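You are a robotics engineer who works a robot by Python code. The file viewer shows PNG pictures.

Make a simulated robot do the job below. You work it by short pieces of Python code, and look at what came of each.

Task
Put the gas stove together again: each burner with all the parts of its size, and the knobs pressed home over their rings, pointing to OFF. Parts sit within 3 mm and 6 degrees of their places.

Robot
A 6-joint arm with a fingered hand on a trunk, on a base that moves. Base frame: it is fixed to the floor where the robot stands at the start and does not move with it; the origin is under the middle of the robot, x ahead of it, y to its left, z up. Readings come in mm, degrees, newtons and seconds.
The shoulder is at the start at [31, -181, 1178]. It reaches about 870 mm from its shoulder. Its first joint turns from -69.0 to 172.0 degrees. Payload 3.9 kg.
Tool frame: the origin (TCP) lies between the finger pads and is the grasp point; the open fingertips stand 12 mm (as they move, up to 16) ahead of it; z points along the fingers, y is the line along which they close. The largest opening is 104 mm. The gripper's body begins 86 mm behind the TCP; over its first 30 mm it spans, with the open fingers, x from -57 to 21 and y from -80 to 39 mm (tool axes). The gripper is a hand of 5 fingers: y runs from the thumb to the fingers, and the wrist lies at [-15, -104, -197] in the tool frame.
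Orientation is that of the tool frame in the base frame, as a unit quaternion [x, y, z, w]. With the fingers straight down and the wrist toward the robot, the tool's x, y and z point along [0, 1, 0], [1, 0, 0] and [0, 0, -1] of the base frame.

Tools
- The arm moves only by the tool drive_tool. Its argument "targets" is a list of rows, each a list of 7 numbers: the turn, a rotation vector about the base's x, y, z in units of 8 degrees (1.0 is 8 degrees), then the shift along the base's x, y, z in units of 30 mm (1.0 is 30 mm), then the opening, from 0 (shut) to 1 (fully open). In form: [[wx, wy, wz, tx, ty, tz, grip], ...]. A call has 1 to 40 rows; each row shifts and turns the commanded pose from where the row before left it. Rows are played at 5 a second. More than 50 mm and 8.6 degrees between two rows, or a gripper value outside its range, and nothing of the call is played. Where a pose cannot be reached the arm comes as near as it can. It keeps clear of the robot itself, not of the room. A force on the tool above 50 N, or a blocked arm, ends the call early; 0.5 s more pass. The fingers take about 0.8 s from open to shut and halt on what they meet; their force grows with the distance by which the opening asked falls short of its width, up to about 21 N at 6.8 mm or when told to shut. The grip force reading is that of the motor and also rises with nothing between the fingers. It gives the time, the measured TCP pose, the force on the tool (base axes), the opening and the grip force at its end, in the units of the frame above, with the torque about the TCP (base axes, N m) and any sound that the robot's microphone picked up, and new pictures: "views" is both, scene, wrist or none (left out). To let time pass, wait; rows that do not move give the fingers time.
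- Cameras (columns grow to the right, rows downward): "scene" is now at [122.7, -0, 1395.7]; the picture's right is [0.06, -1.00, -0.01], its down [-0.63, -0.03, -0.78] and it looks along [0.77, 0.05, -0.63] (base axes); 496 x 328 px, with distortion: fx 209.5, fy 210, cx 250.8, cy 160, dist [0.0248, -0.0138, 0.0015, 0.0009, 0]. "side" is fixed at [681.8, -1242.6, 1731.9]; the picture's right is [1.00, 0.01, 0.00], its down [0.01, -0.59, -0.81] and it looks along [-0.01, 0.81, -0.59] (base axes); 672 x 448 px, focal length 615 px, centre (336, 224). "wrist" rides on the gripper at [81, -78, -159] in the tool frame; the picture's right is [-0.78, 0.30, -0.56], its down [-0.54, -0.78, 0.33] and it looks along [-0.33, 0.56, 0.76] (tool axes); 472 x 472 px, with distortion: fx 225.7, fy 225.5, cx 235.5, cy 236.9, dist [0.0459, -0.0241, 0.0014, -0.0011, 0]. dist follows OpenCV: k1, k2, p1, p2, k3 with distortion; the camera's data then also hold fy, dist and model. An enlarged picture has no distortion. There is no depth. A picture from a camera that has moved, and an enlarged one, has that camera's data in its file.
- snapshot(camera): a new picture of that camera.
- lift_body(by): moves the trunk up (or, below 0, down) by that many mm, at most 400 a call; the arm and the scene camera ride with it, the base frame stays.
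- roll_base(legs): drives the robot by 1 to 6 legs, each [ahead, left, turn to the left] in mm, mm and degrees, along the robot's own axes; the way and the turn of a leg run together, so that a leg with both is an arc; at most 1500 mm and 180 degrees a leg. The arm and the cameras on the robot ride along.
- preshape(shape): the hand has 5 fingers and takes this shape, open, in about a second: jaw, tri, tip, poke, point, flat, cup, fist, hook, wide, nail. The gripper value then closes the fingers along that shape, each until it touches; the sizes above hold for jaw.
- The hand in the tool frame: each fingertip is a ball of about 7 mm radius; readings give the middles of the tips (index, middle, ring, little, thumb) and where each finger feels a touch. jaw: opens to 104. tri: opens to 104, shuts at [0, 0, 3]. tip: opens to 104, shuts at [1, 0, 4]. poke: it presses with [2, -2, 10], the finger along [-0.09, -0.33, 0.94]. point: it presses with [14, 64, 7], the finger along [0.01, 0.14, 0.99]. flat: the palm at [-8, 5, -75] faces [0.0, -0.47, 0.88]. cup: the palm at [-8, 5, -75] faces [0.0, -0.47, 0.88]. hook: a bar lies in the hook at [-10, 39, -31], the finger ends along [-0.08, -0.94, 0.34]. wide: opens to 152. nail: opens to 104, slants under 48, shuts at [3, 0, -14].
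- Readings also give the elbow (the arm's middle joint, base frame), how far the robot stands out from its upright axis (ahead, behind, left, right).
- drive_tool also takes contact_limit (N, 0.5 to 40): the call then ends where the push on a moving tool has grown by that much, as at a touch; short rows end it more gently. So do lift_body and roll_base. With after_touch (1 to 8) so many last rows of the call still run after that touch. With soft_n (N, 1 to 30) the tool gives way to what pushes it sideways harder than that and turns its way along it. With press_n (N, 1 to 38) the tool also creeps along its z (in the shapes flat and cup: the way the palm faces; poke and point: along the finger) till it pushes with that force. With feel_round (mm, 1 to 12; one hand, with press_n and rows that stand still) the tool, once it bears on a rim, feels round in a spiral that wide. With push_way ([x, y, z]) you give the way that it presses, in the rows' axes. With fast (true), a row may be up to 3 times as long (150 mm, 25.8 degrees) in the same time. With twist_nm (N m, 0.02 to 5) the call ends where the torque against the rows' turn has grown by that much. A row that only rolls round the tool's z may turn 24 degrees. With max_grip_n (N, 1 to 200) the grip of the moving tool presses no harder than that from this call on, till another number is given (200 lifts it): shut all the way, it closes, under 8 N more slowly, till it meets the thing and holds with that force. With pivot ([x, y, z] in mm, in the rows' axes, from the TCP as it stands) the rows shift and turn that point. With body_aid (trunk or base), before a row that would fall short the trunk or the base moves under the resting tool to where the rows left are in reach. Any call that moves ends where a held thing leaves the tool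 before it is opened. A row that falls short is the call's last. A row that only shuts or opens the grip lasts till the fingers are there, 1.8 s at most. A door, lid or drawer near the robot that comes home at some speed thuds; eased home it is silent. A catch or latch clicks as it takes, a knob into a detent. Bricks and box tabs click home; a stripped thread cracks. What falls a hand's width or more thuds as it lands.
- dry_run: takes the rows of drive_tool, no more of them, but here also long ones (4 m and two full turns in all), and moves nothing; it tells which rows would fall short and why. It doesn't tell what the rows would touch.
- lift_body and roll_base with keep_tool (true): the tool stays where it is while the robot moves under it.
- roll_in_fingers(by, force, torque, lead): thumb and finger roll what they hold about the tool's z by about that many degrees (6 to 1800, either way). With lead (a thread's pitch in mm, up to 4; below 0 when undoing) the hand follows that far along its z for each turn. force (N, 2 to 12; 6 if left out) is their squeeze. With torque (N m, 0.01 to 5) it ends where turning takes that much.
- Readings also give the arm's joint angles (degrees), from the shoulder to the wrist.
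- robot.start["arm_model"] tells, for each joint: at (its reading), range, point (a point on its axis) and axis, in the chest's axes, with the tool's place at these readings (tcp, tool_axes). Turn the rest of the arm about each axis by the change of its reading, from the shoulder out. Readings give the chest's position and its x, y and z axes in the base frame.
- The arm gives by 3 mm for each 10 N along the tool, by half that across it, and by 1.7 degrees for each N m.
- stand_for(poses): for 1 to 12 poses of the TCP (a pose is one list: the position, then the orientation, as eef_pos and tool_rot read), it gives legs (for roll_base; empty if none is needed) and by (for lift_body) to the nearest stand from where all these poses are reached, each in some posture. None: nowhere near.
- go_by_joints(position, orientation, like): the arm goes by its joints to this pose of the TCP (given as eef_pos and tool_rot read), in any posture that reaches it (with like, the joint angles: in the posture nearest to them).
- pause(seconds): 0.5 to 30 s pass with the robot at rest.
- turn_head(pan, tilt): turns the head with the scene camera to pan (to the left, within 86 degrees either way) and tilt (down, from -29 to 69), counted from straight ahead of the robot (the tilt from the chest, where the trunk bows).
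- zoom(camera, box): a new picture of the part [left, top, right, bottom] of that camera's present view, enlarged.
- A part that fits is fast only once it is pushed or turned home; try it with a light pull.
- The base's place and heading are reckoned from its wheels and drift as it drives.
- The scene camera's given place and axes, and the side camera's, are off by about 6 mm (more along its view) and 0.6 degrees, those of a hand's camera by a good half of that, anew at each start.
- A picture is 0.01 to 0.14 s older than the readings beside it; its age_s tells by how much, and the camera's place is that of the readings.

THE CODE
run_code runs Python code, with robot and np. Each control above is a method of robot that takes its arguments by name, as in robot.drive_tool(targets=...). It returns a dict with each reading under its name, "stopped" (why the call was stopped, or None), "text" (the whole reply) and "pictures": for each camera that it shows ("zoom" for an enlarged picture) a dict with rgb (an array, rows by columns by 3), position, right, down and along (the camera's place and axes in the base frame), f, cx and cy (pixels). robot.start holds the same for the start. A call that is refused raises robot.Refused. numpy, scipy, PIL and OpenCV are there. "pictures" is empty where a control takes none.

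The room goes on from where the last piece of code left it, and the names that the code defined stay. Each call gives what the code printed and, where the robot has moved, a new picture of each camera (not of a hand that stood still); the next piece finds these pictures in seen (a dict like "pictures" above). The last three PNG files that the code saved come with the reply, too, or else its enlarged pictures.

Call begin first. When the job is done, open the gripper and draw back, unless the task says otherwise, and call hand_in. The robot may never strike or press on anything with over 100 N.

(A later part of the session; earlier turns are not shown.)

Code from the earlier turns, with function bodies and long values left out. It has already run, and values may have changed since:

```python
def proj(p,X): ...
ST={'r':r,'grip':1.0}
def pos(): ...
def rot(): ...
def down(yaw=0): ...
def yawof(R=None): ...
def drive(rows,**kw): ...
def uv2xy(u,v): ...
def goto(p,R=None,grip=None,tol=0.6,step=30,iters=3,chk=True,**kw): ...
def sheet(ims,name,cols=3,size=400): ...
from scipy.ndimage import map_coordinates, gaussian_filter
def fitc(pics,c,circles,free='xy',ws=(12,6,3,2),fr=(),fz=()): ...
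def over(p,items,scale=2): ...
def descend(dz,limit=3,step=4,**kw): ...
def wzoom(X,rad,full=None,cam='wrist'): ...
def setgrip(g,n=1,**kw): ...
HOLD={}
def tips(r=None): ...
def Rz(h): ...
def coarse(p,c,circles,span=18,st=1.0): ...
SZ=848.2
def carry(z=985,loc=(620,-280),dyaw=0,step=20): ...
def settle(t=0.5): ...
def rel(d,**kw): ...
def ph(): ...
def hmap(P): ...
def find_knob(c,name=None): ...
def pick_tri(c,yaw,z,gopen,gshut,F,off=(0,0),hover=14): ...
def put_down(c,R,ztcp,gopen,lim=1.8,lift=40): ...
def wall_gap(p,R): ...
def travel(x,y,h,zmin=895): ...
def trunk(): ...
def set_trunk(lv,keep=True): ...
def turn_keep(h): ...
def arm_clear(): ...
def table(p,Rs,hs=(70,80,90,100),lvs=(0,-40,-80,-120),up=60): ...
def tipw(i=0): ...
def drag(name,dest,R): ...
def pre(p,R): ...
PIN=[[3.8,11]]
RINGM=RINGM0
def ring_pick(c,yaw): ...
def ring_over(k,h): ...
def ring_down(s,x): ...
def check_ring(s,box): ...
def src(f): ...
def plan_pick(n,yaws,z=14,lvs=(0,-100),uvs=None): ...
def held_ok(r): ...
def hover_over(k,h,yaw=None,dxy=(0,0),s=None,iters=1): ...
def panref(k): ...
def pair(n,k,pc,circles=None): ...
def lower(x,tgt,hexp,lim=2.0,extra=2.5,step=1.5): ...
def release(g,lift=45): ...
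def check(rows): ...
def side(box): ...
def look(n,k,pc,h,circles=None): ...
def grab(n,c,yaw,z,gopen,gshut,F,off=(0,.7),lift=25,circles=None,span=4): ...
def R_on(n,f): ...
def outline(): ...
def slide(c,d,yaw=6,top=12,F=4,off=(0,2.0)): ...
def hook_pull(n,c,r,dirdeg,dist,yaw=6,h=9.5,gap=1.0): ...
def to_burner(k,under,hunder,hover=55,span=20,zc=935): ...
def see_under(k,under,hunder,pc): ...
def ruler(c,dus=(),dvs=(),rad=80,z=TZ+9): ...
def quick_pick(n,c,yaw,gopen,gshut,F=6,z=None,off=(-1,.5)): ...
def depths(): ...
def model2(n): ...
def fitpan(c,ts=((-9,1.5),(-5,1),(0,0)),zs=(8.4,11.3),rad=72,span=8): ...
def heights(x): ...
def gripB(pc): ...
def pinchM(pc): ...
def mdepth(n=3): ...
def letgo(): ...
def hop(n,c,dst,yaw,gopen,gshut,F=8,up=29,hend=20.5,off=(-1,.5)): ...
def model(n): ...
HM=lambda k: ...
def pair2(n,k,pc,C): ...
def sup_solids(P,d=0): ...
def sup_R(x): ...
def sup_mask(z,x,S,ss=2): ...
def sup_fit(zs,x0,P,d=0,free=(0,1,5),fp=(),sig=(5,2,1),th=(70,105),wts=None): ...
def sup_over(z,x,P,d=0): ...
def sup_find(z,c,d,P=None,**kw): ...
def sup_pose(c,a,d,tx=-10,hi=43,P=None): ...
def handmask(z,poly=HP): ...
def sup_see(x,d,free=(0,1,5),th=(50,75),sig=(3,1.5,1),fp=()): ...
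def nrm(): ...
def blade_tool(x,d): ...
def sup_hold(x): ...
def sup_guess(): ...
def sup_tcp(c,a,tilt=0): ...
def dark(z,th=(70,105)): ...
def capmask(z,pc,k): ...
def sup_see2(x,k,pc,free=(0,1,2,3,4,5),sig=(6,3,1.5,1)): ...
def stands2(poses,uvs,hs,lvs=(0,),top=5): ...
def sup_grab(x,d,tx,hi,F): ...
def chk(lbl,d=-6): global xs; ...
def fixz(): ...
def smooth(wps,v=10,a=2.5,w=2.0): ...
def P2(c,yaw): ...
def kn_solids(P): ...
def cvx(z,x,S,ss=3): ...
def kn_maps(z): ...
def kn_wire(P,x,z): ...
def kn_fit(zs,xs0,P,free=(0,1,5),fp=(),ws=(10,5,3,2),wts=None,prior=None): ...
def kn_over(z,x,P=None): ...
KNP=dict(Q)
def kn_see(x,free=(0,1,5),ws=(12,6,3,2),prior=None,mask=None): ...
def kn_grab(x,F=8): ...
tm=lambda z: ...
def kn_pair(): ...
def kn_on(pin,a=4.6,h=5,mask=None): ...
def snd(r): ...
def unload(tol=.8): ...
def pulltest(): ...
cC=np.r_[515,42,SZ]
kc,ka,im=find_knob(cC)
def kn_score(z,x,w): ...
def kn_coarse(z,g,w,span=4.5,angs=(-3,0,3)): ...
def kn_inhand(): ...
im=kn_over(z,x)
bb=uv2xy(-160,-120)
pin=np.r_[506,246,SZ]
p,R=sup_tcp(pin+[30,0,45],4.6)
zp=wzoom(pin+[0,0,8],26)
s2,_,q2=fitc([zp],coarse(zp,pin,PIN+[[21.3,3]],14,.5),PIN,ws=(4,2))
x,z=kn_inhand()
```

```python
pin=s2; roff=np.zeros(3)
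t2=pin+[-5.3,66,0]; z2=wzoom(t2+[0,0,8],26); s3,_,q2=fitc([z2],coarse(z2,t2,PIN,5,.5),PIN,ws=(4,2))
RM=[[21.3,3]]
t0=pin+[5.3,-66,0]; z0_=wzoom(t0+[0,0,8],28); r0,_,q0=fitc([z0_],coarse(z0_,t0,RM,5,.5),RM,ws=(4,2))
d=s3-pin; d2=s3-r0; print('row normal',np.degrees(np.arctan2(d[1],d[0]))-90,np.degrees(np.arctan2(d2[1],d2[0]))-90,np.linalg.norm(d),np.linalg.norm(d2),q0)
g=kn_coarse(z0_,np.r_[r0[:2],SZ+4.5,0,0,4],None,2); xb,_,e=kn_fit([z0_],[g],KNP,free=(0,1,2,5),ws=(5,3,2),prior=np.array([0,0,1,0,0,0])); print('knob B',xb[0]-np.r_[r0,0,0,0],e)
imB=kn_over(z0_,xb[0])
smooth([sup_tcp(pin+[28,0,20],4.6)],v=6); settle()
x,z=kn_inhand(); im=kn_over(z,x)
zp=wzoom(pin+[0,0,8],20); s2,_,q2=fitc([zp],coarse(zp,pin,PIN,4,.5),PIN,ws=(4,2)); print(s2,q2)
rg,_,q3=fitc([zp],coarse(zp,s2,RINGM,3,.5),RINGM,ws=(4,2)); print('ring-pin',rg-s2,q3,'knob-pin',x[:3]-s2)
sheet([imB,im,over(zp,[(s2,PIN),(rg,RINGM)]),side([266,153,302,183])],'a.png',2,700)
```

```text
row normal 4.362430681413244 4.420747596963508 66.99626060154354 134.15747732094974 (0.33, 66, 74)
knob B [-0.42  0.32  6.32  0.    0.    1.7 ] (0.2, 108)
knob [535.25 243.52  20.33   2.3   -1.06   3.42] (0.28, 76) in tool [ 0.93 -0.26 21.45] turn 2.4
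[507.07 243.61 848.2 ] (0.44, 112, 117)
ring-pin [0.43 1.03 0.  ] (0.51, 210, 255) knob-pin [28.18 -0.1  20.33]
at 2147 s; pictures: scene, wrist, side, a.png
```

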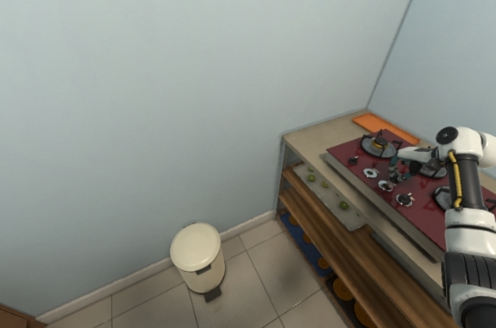

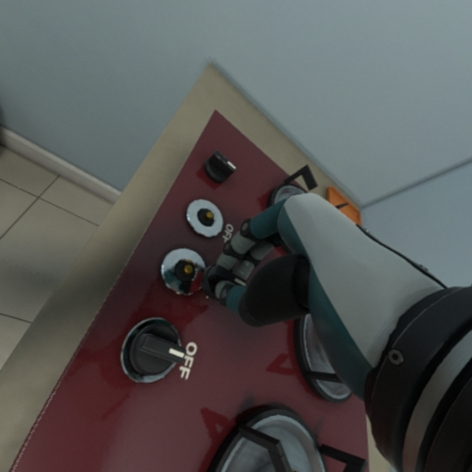

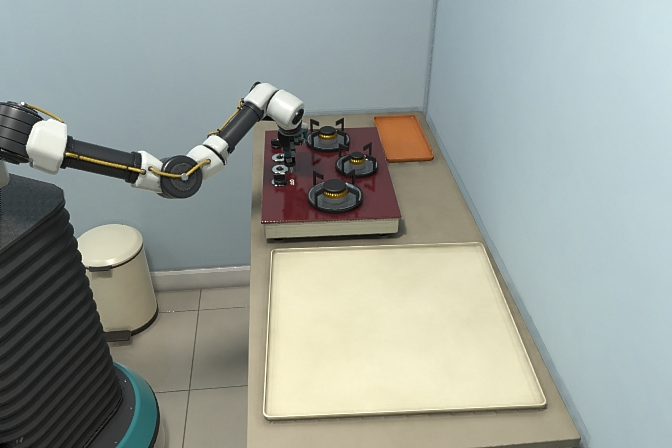

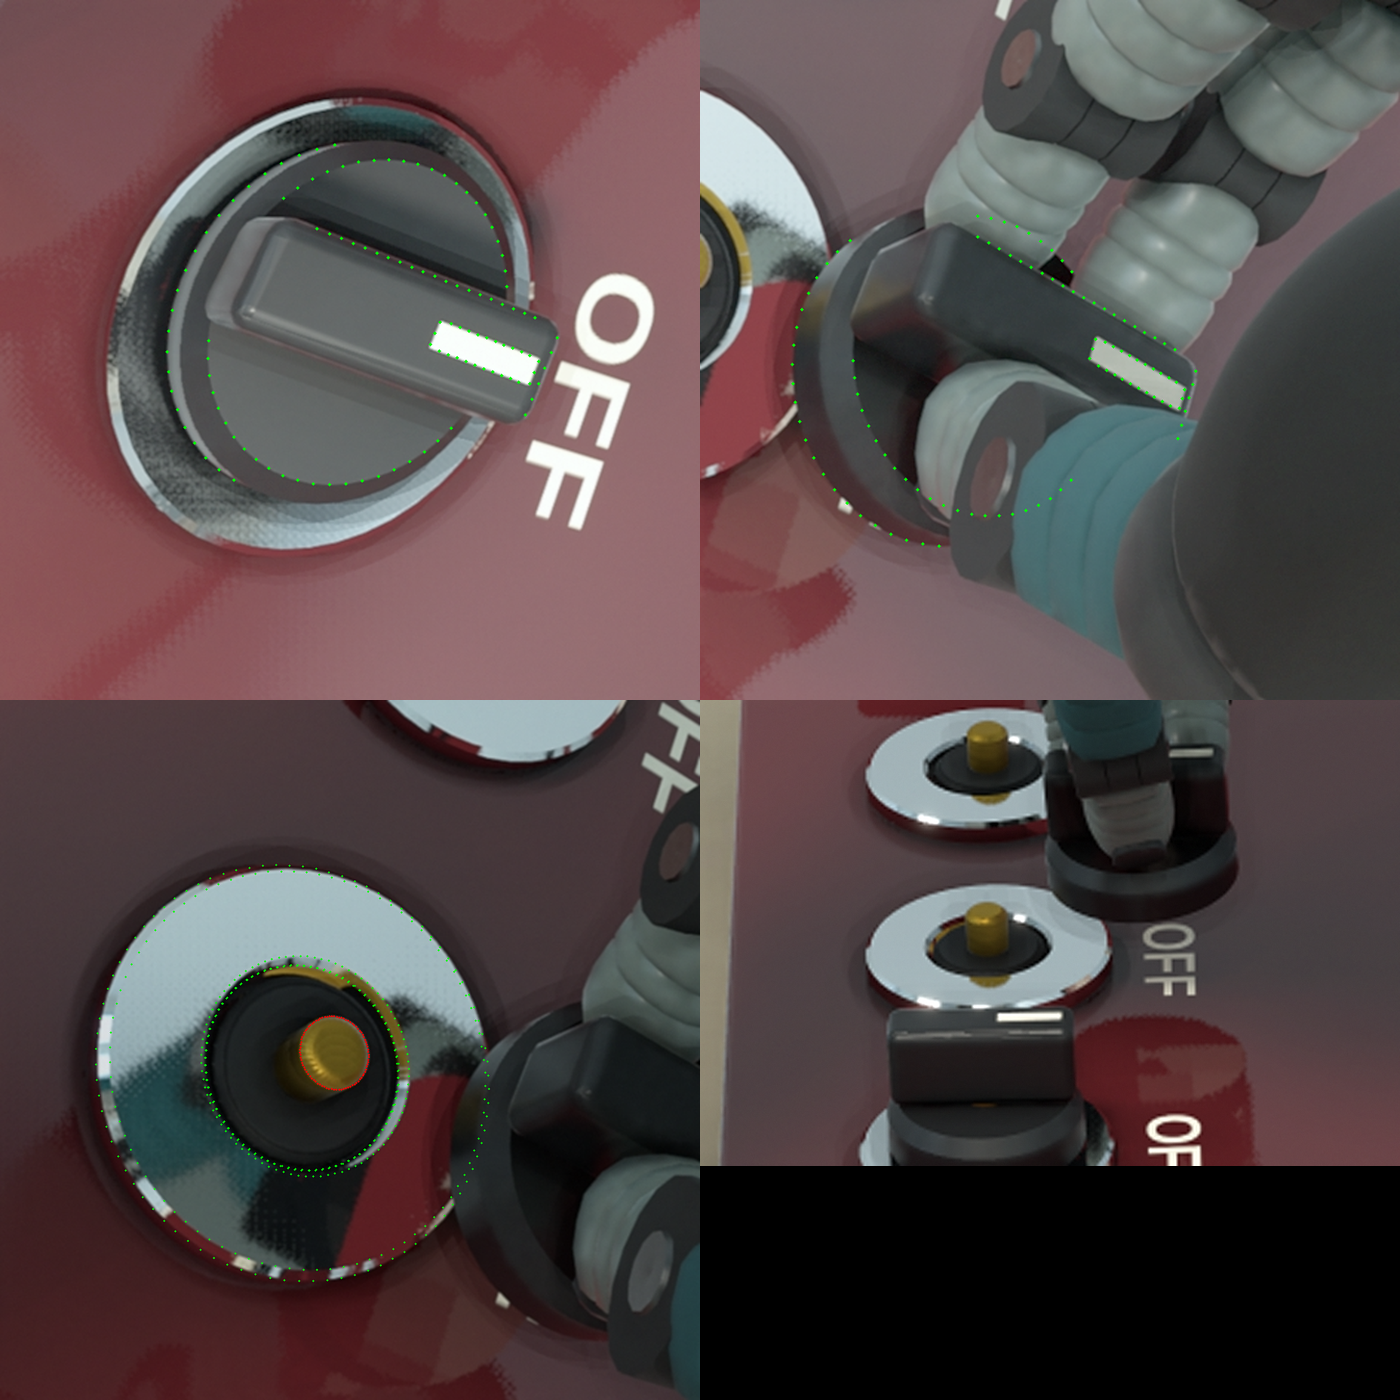

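```python
pin=s2; roff=rg-s2; x[3:5]*=.5; sup_hold(x)
smooth([sup_tcp(pin+[0,0,16],5.2)],v=6); settle()
def kn_pair():
    x,z=kn_inhand(); RM=[[22.3,2,(-80,80)],[21.3,3,(-100,100)]]
    zp=wzoom(pin+[0,0,8],24); rg,_,q3=fitc([zp],coarse(zp,pin+roff,RM,3,.5),RM,ws=(4,2)); print('ring',rg,q3,'knob-pin',(x[:3]-rg+roff).round(2))
    return x,rg-roff,[kn_over(z,x),over(zp,[(rg,RM)])]
x,p2,ims=kn_pair()
sheet(ims+[side([264,153,300,183])],'a.png',3,660)
```

```text
knob [507.6  242.62  15.11   0.39  -0.15   8.23] (0.23, 77) in tool [ 1.15 -1.41 22.15] turn 5.1
ring [507.11 245.06 848.2 ] (0.46, 97, 113) knob-pin [ 0.92 -1.41 15.11]
at 2149 s; pictures: scene, wrist, side, a.png
```

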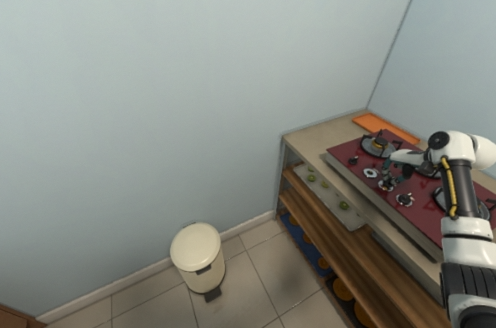

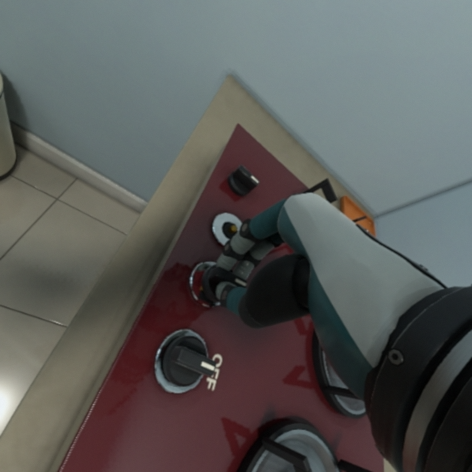

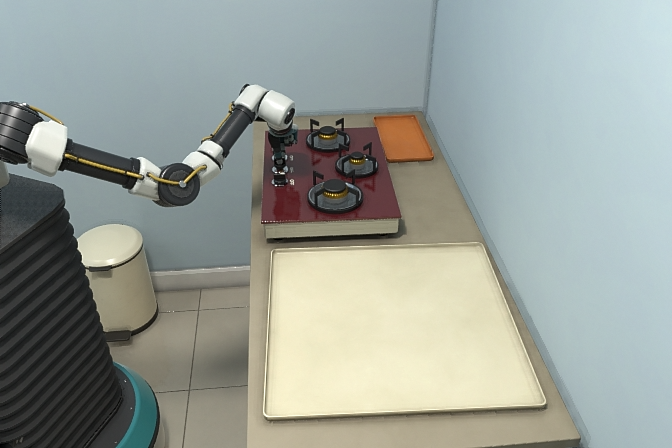

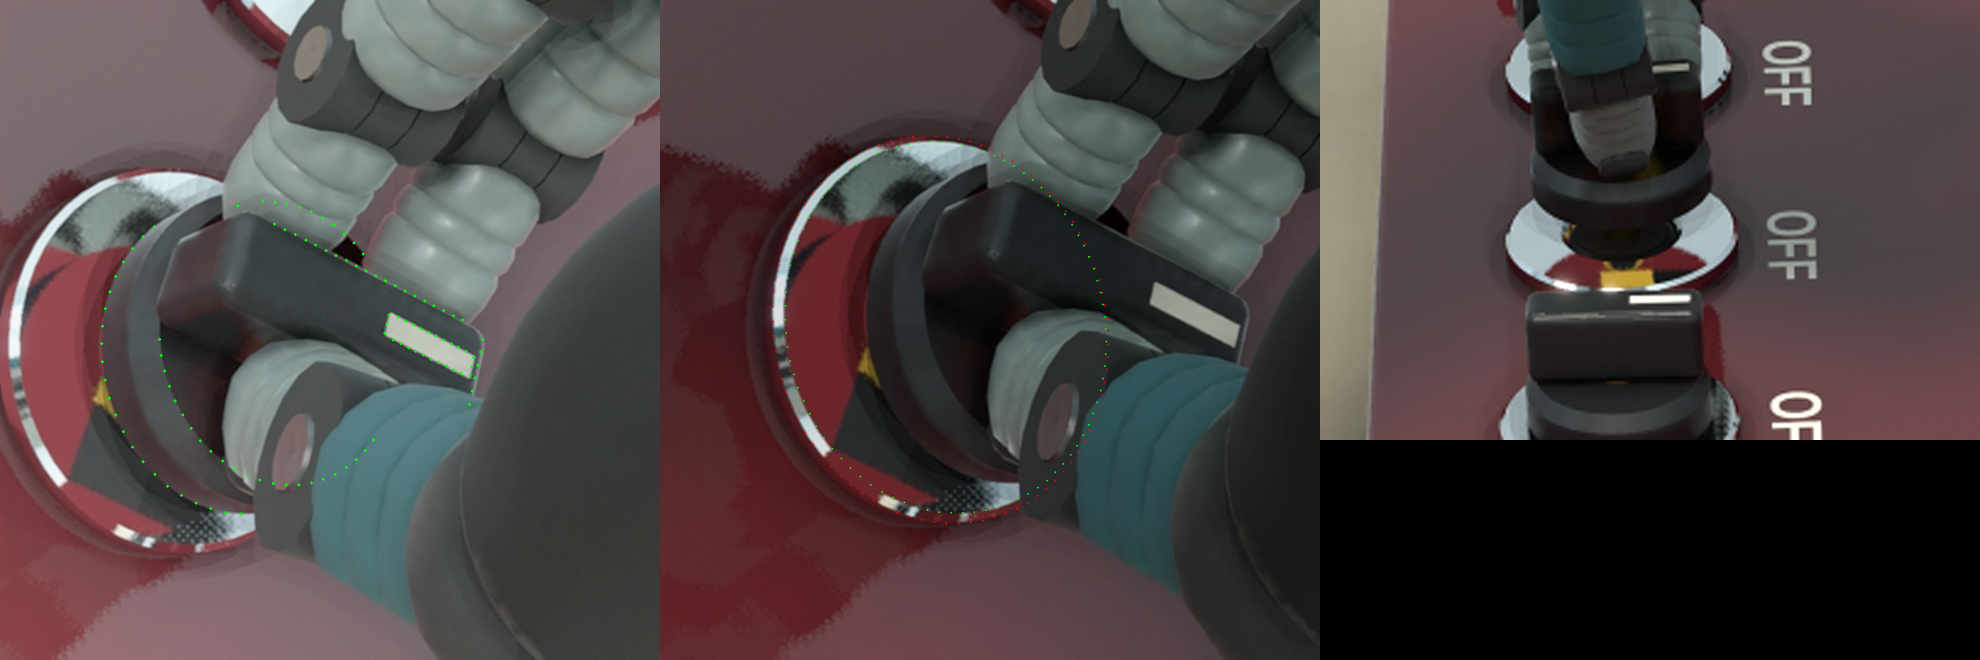

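```python
def turn(da,c): return drive([[0,0,float(da)/8,0,0,0,ST['grip']]],pivot=[float(a) for a in np.r_[c[:2]-pos()[:2],0]])
setgrip(0,2,max_grip_n=14)
x,p2,ims=kn_pair(); turn(5.0-x[5],x); e=p2-x[:3]; rel([e[0],e[1],0]); settle()
x,p2,ims=kn_pair(); e=p2-x[:3]
if np.linalg.norm(e[:2])>.5: rel([e[0],e[1],0])
r=descend(x[2]-SZ-5.5,2.5,1); r2=settle(.5); print(r['stopped'],sup_guess()-np.r_[pin,0,0,0],r2['mean force'],snd(r))
x,im=kn_on(pin,h=6,mask=tm)
sheet([ims[0],im,side([264,153,300,183])],'a.png',3,660)
```

```text
knob [507.44 243.17  14.65   0.55  -0.32   5.22] (0.22, 75) in tool [ 1.34 -1.09 22.61] turn 2.1
ring [506.87 245.12 848.2 ] (0.46, 102, 112) knob-pin [ 1.   -0.91 14.65]
knob [507.17 244.11  14.27   0.29  -0.02   5.64] (0.21, 77) in tool [-0.28 -0.72 21.84] turn 2.5
ring [507.46 245.42 848.2 ] (0.53, 105, 115) knob-pin [ 0.14 -0.27 14.27]
None [ 0.89  1.91  6.18  0.07 -0.26  5.41] [-0.17, -0.22, 0.05] []
knob-pin [-0.09  0.07  6.04  0.33 -1.53  5.62] (0.21, 77) pin [507.57 244.56]
at 2154 s; pictures: scene, wrist, side, a.png
```

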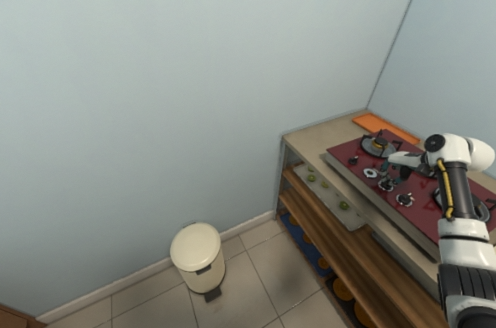

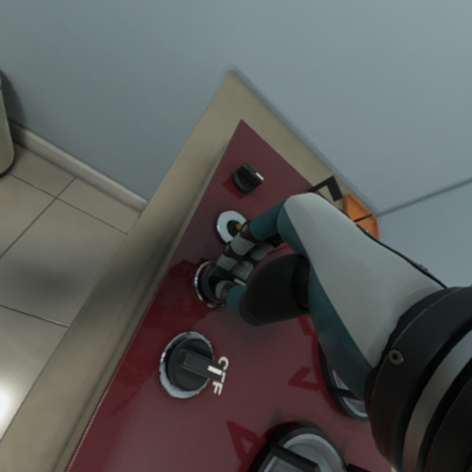

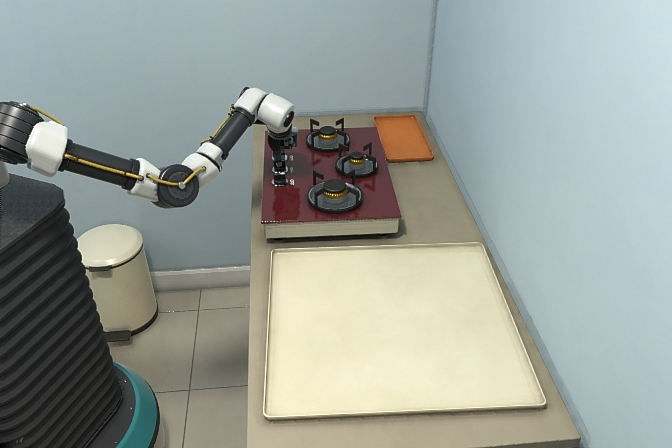

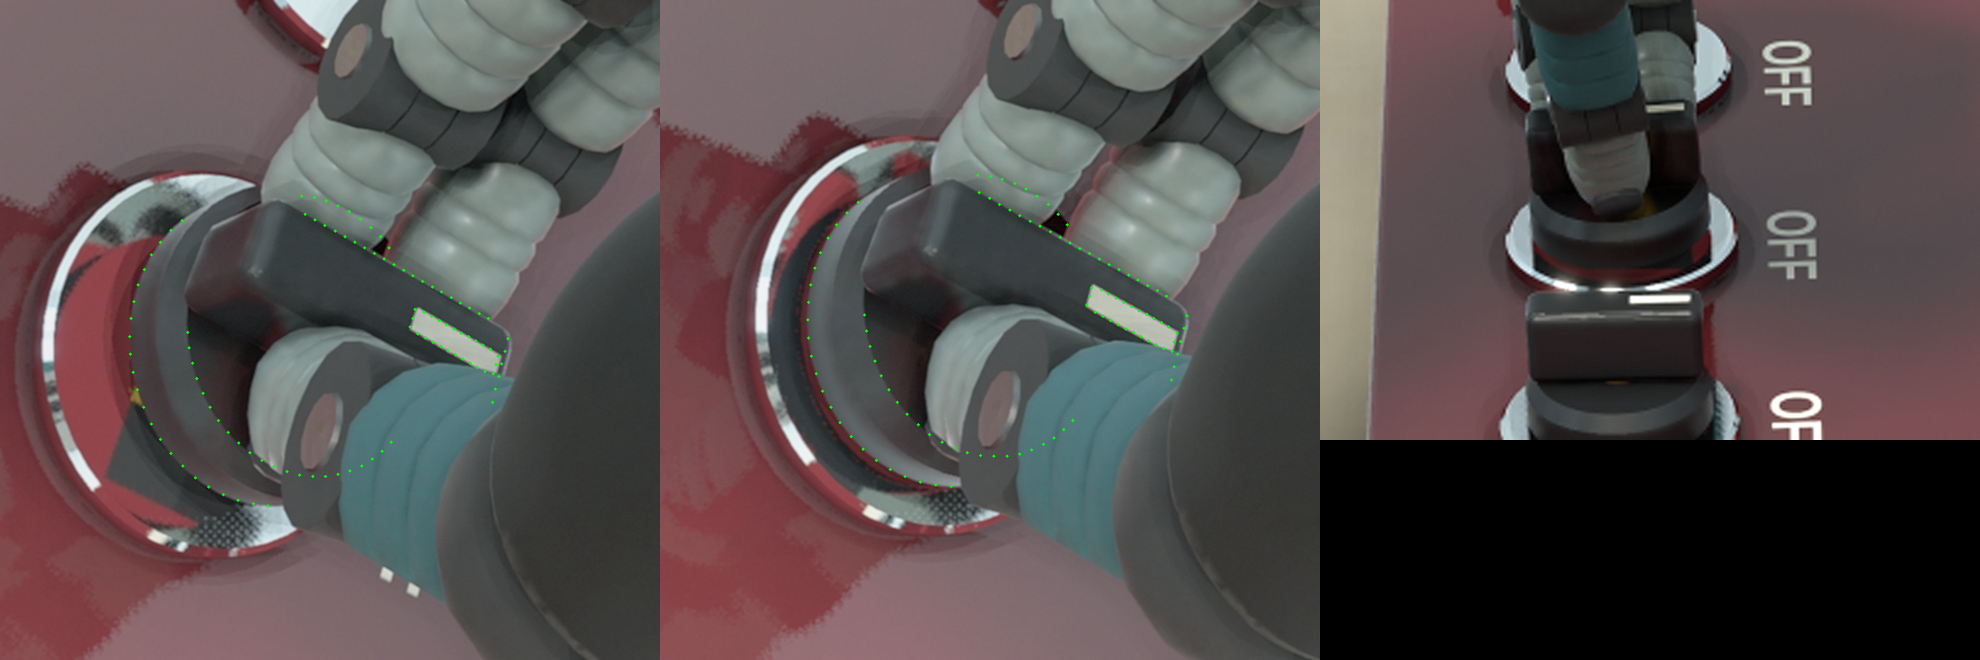

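```python
r=descend(4,2.5,.8); print(r['stopped'],snd(r)); settle(); x,im=kn_on(pin,h=4,mask=tm)
if abs(x[5]-5)>1.3: turn(5-x[5],x)
z0=pos()[2]; r=drive([[0,0,0,0,0,0,0.]]*12,press_n=12); print(snd(r),pos()[2]-z0,r['wrist_force'],r.get('mean force')); tips()
x,im=kn_on(pin,h=4,mask=tm)
sheet([im,side([264,153,300,183])],'a.png',2,700)
```

```text
stopped in row 5: the force on the tool changed by as much as was asked; the commanded pose now lies on the row's line, as far along as the tool got ["stopped in row 5: the force on the tool changed by as much as was asked; the commanded pose now lies on the row's line, as far along as the tool got"]
knob-pin [-0.16 -0.17  3.51 -1.07 -0.49  6.23] (0.24, 73) pin [507.24 243.94]
['heard: snap'] -1.5 [1.6, -2.0, 11.2] [0.87, -1.39, 10.48]
gap 7.2 F 14.4 tips [[8.4, 8.2, 3.2], [-8.7, 9.0, 3.3], [-24.6, -4.5, -64.2], [-37.2, -6.3, -70.7], [0.4, -10.9, 2.6]] 
   touch [[7.5, 3.4, 2.8], [-8.8, 4.4, 2.5], None, None, [0.8, -8.2, 5.1]] z 872.9 f [1.6, -2.0, 11.2]
knob-pin [ 0.08 -0.01  3.1  -0.67  1.22  6.41] (0.21, 74) pin [506.27 244.01]
at 2159 s; pictures: scene, wrist, side, a.png
```

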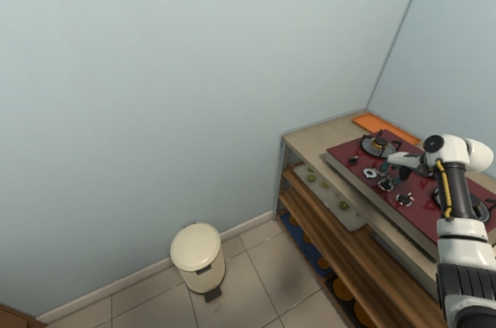

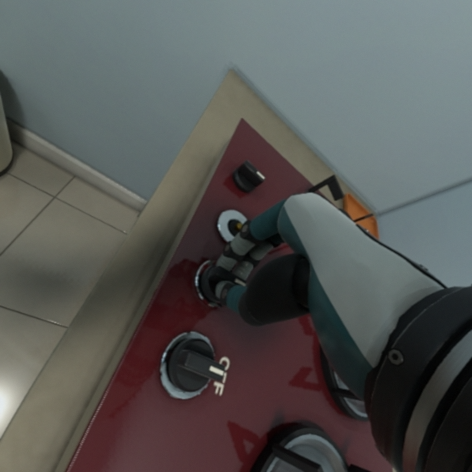

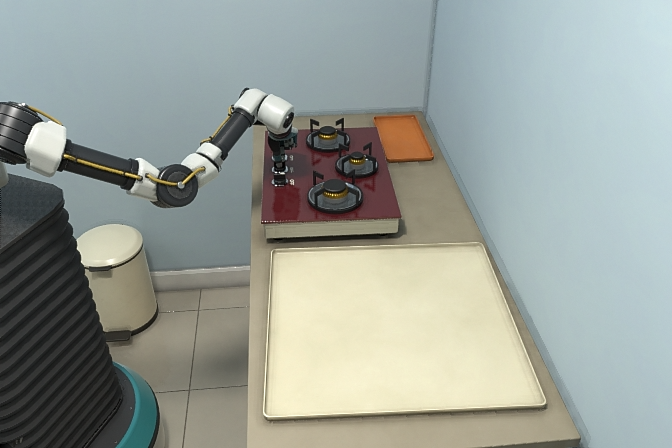

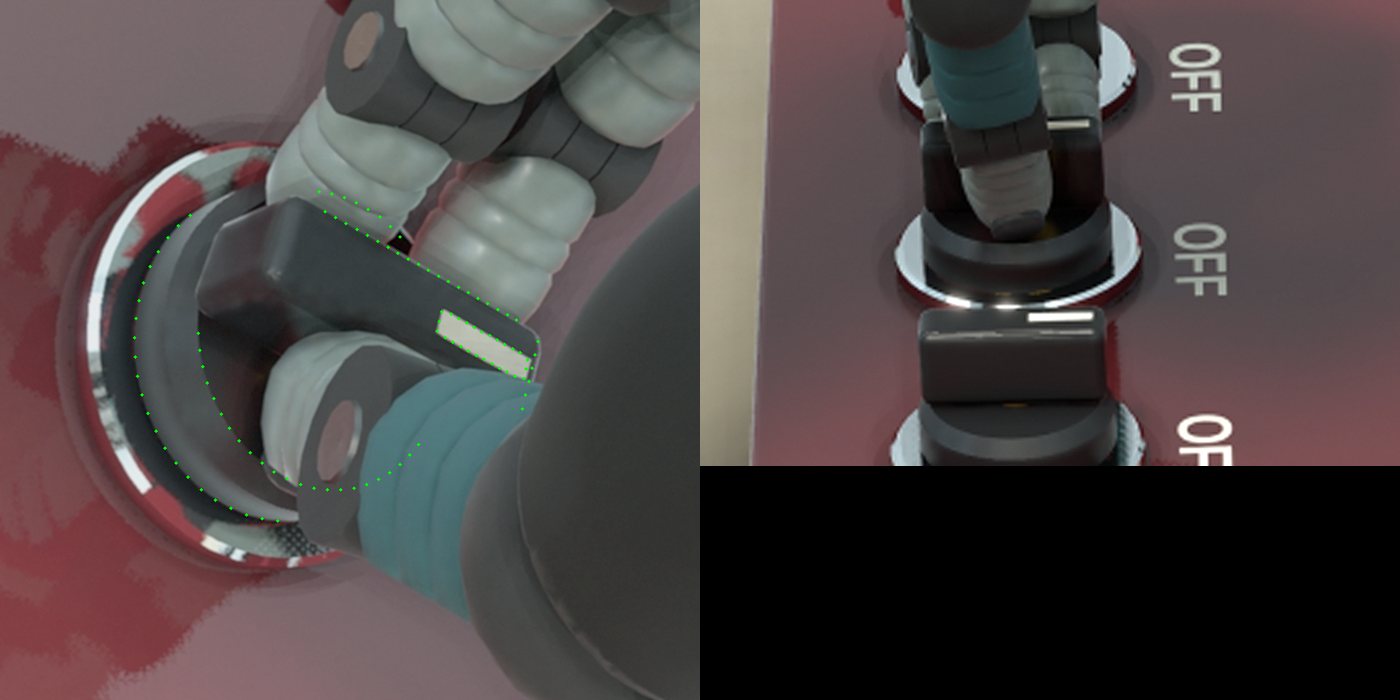

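```python
pulltest()
drive([[0,0,0,0,0,0,g_] for g_ in (.1,.14,.2,.25,.25,.25)]); tips(); rel([0,0,50],step=8); rel([25,35,0]); settle()
pin1=pin.copy(); x,im=kn_on(pin,h=4.5)
sheet([im,side([264,153,300,193])],'a.png',2,800)
```

```text
pull [2.6, 1.24, 0.82, -4.13]
gap 26.9 F 0.1 tips [[8.9, 18.9, 4.6], [-8.6, 21.1, 3.0], [-25.3, -6.8, -56.3], [-36.0, -8.0, -61.7], [-0.3, -21.2, 2.8]] 
   touch None z 873.5 f [0.4, -0.3, -0.3]
knob-pin [ 0.23  0.03  4.7  -0.09 -0.07  4.35] (0.17, 119) pin [507.41 243.22]
at 2178 s; pictures: scene, wrist, side, a.png
```

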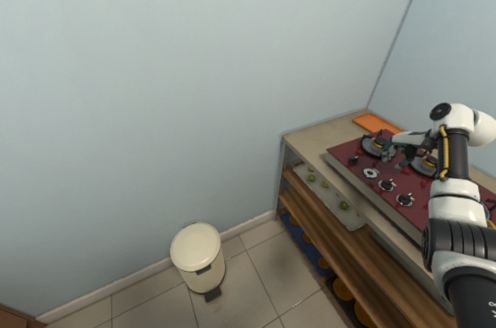

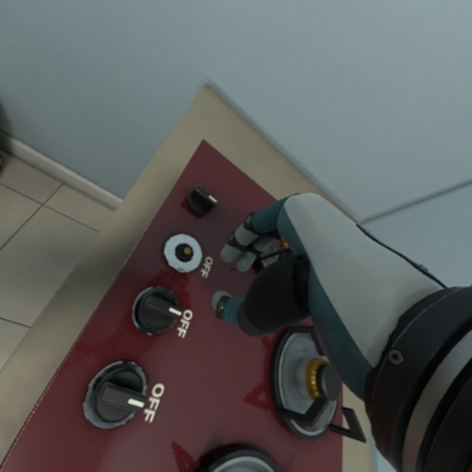

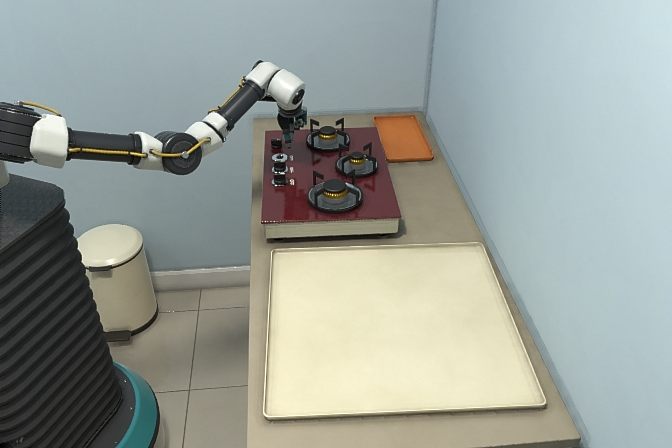

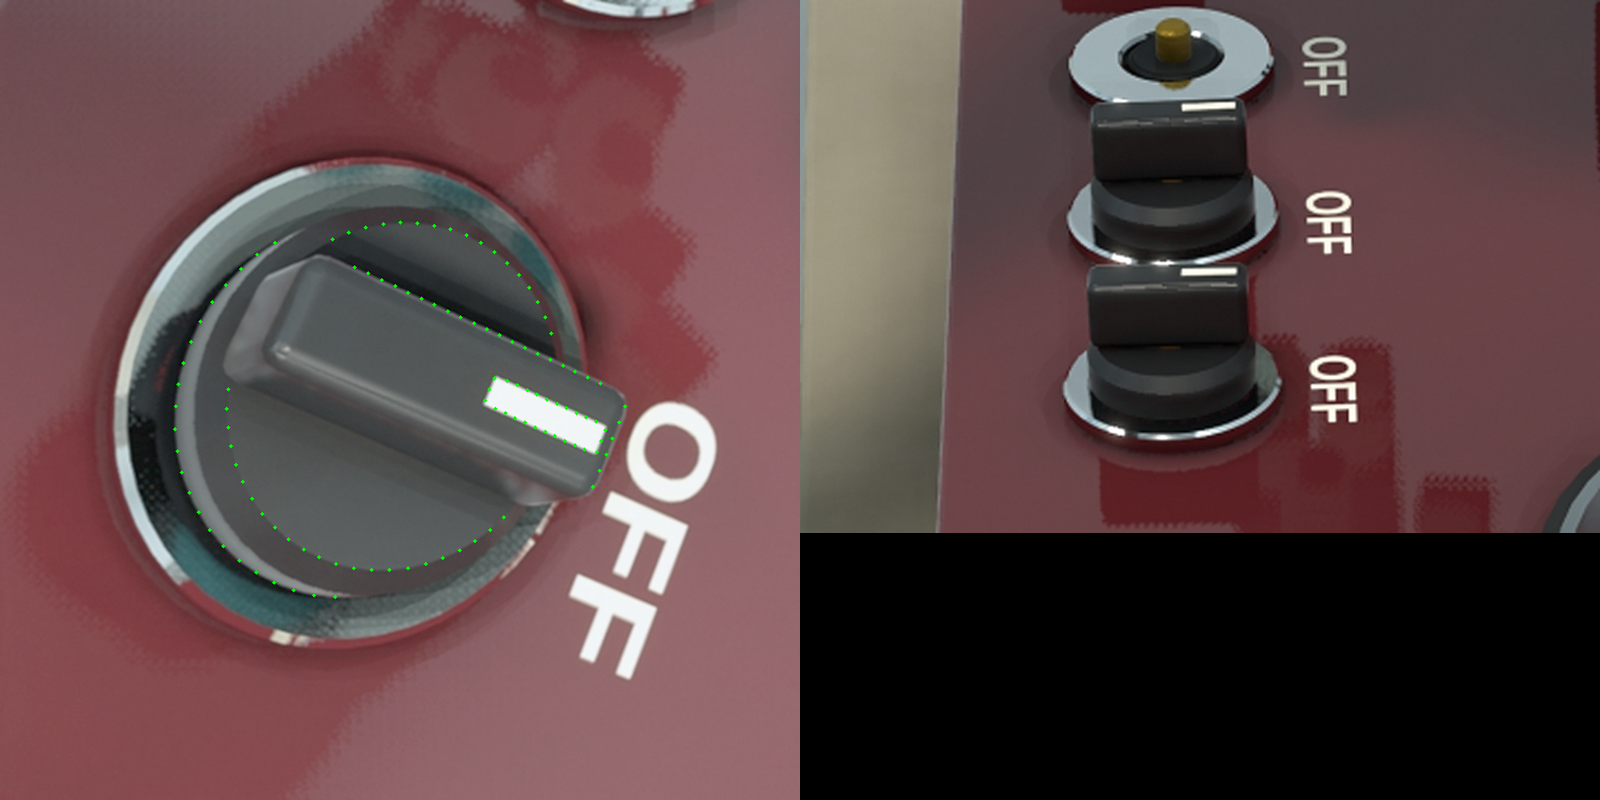

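```python
carry(z=985,loc=(640,-330),dyaw=18)
bb=uv2xy(-150,-60); travel(bb[0],bb[1],74)
cA=np.r_[485,385,SZ]; R=down(90); print(pre(cA+[0,0,21],R))
goto(cA+[0,0,70]+R.apply([-22,-8,0]),R,iters=1); settle()
kc,ka,im0=find_knob(cA)
xk,im=kn_grab(np.r_[kc,0,0,ka],F=12)
x,z=kn_inhand()
sheet([im,kn_over(z,x),side([258,122,298,158])],'a.png',3,660)
```

```text
base [-142.3  -78.3   73.8]
(0.0, 37, 129, array([ 275.,   68., 1010.]), 265)
knob at [485.7  380.16 848.2 ] points -0.2 mark [ 2.57 11.24]
knob [486.48 380.56   0.     0.     0.    -0.57] (0.14, 105)
gap 9.4 F 11.5 tips [[8.6, 10.7, 4.4], [-8.8, 10.1, 2.8], [-25.3, -5.0, -64.8], [-37.0, -4.2, -70.5], [0.1, -9.0, 2.4]] 
   touch [[8.6, 6.1, 3.3], [-9.0, 5.8, 3.2], None, None, [-0.4, -4.0, 2.3]] z 870.0 f [0.0, 1.0, 0.2]
   mean [-0.11, -0.02, 0.71] tips over foot [17.43 19.06 19.36]
gap 9.5 F 12.3 tips [[8.6, 10.7, 4.4], [-8.8, 10.1, 2.8], [-25.3, -5.0, -64.8], [-37.0, -4.2, -70.5], [0.1, -9.0, 2.4]] 
   touch [[8.2, 7.5, 4.0], [-9.2, 6.0, 2.3], None, None, [0.3, -3.5, 2.1]] z 894.4 f [0.3, 0.1, -0.5]
[-0.21, 0.43, -0.36]
knob [484.9  380.75  23.75  -1.31  -0.1   -0.56] (0.38, 84) in tool [ 3.34 -0.22 22.45] turn -0.2
at 2199 s; pictures: scene, wrist, side, a.png
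```

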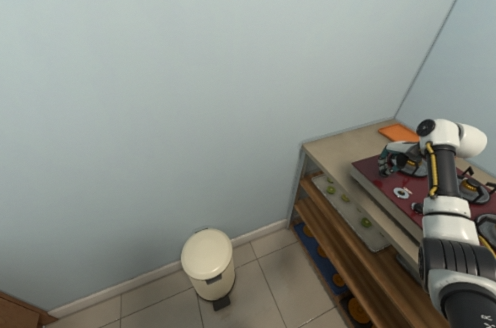

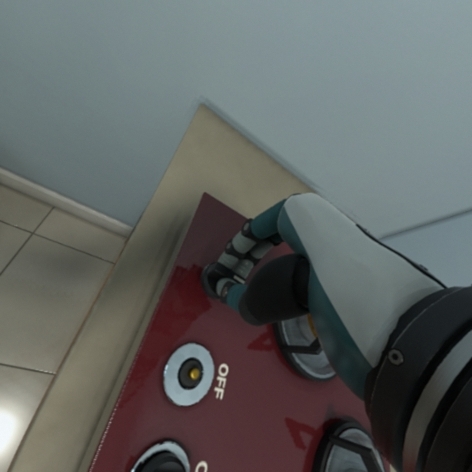

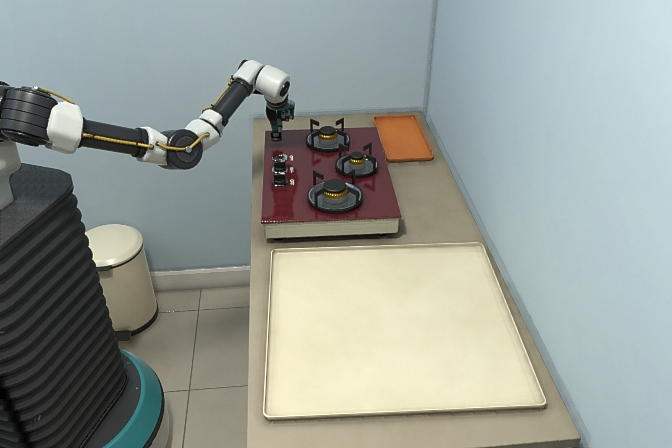

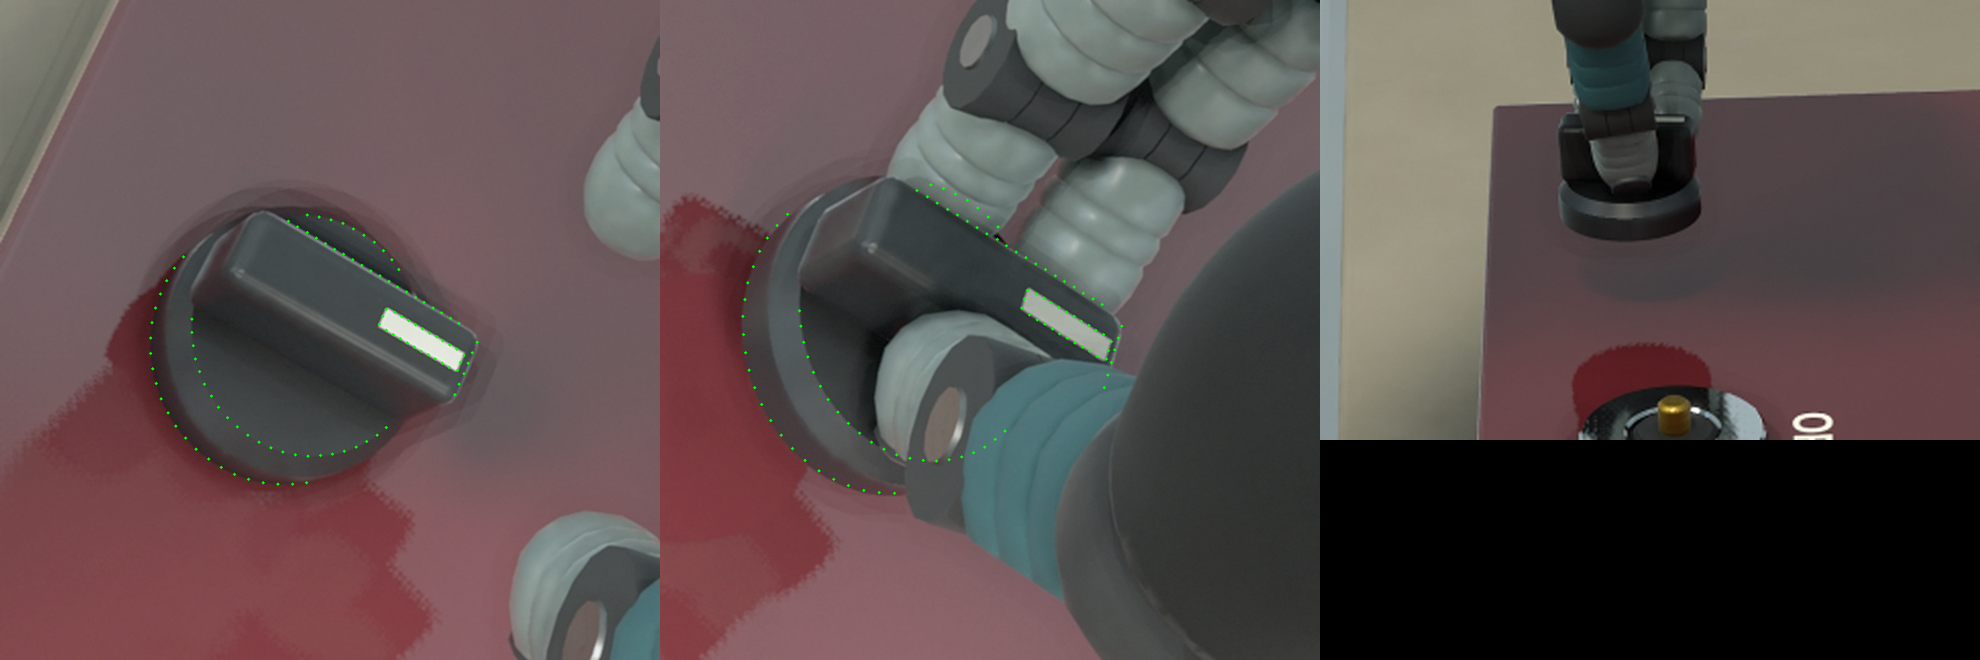

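```python
setgrip(0,2,max_grip_n=14)
pin=np.r_[501,308,SZ]; zp=wzoom(pin+[0,0,8],26); pin,_,q2=fitc([zp],coarse(zp,pin,PIN+[[21.3,3]],10,.5),PIN,ws=(4,2)); print(pin,q2)
x[3:5]*=.5; sup_hold(x)
smooth([sup_tcp(pin+[28,0,21],5.5)],v=8); settle()
x,z=kn_inhand(); im=kn_over(z,x)
zp=wzoom(pin+[0,0,8],20); s2,_,q2=fitc([zp],coarse(zp,pin,PIN,4,.5),PIN,ws=(4,2)); print(s2,q2)
rg,_,q3=fitc([zp],coarse(zp,s2,RINGM,3,.5),RINGM,ws=(4,2)); print('ring-pin',rg-s2,q3,'knob-pin',x[:3]-s2); im2=over(zp,[(s2,PIN),(rg,RINGM)])
t0=s2+[5.3,-66,0]; z0_=wzoom(t0+[0,0,8],28); g=kn_coarse(z0_,np.r_[t0[:2],SZ+4.5,0,0,4],None,3); xb,_,e=kn_fit([z0_],[g],KNP,free=(0,1,5),ws=(5,3,2)); d=s2-xb[0][:3]; print('knob C',xb[0],e,'row normal',np.degrees(np.arctan2(d[1],d[0]))-90)
pin=s2; roff=rg-s2; x[3:5]*=.5; sup_hold(x)
smooth([sup_tcp(pin+[0,0,16],5.8)],v=6); settle()
x,p2,ims=kn_pair()
sheet([im,im2,ims[0],side([264,141,300,171])],'a.png',2,700)
```

```text
[500.57 307.95 848.2 ] (0.25, 119, 120)
knob [529.77 308.37  18.56  -1.35  -1.05   7.37] (0.32, 86) in tool [ 1.09 -0.75 22.83] turn 2.0
[502.21 308.91 848.2 ] (0.29, 119, 120)
ring-pin [-0.28  0.36  0.  ] (0.52, 171, 217) knob-pin [27.56 -0.53 18.56]
knob C [507.47 243.17 852.7    0.     0.     4.14] (0.25, 113) row normal 4.568563858842694
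knob [501.46 309.26  15.08  -1.75   0.89   5.9 ] (0.33, 86) in tool [ 0.83  0.43 21.45] turn 2.0
ring [500.89 309.59 848.2 ] (0.51, 109, 119) knob-pin [ 0.29  0.03 15.08]
at 2206 s; pictures: scene, wrist, side, a.png
```

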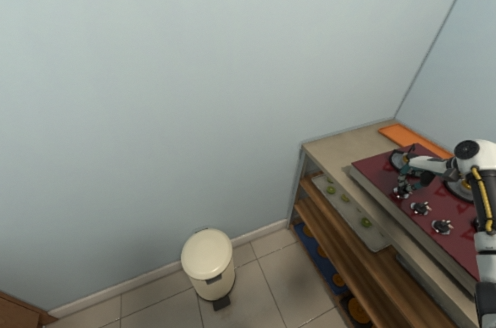

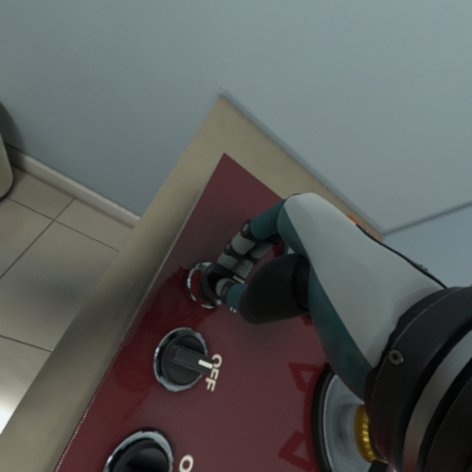

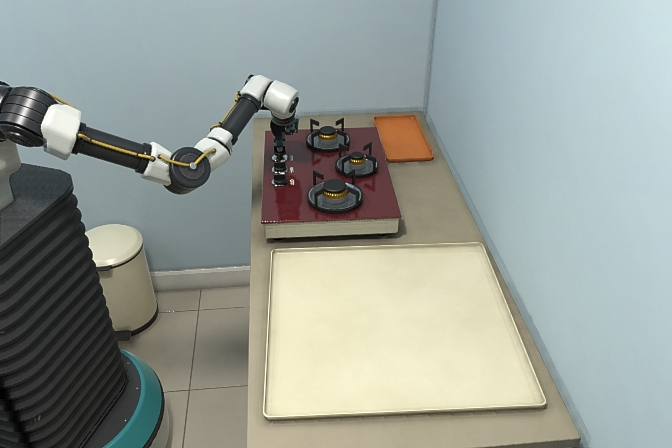

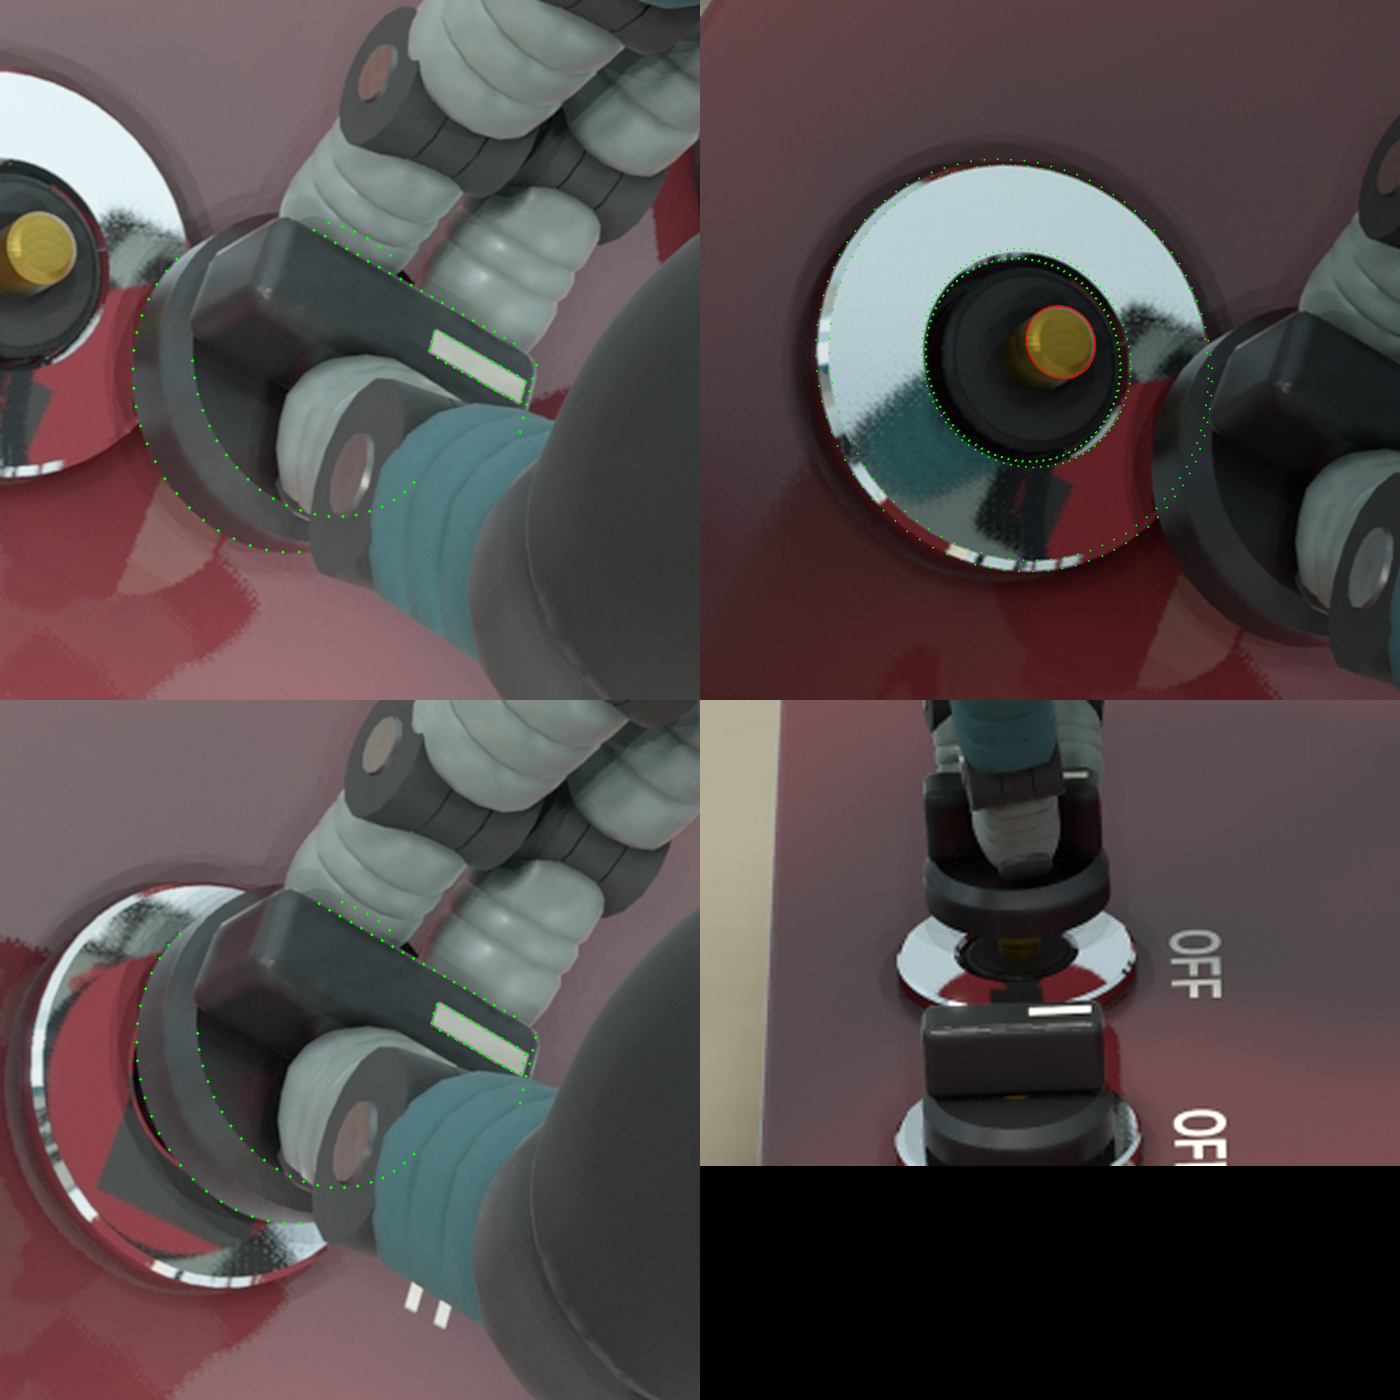

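```python
r=descend(13.5,2.5,1); r2=settle(.5); print(r['stopped'],sup_guess()-np.r_[pin,0,0,0],r2['mean force'],snd(r))
x,im=kn_on(pin,h=4.5,mask=tm)
sheet([im,side([264,141,300,171])],'a.png',2,700)
```

```text
stopped in row 14: the force on the tool changed by as much as was asked; the commanded pose now lies on the row's line, as far along as the tool got [ 0.81 -0.64  5.18 -1.76  1.01  5.79] [2.88, 1.12, 1.37] ['heard: snap', "stopped in row 14: the force on the tool changed by as much as was asked; the commanded pose now lies on the row's line, as far along as the tool got"]
knob-pin [-0.06  0.28  4.45  0.45 -0.03  4.99] (0.33, 90) pin [502.25 309.12]
at 2209 s; pictures: scene, wrist, side, a.png
```

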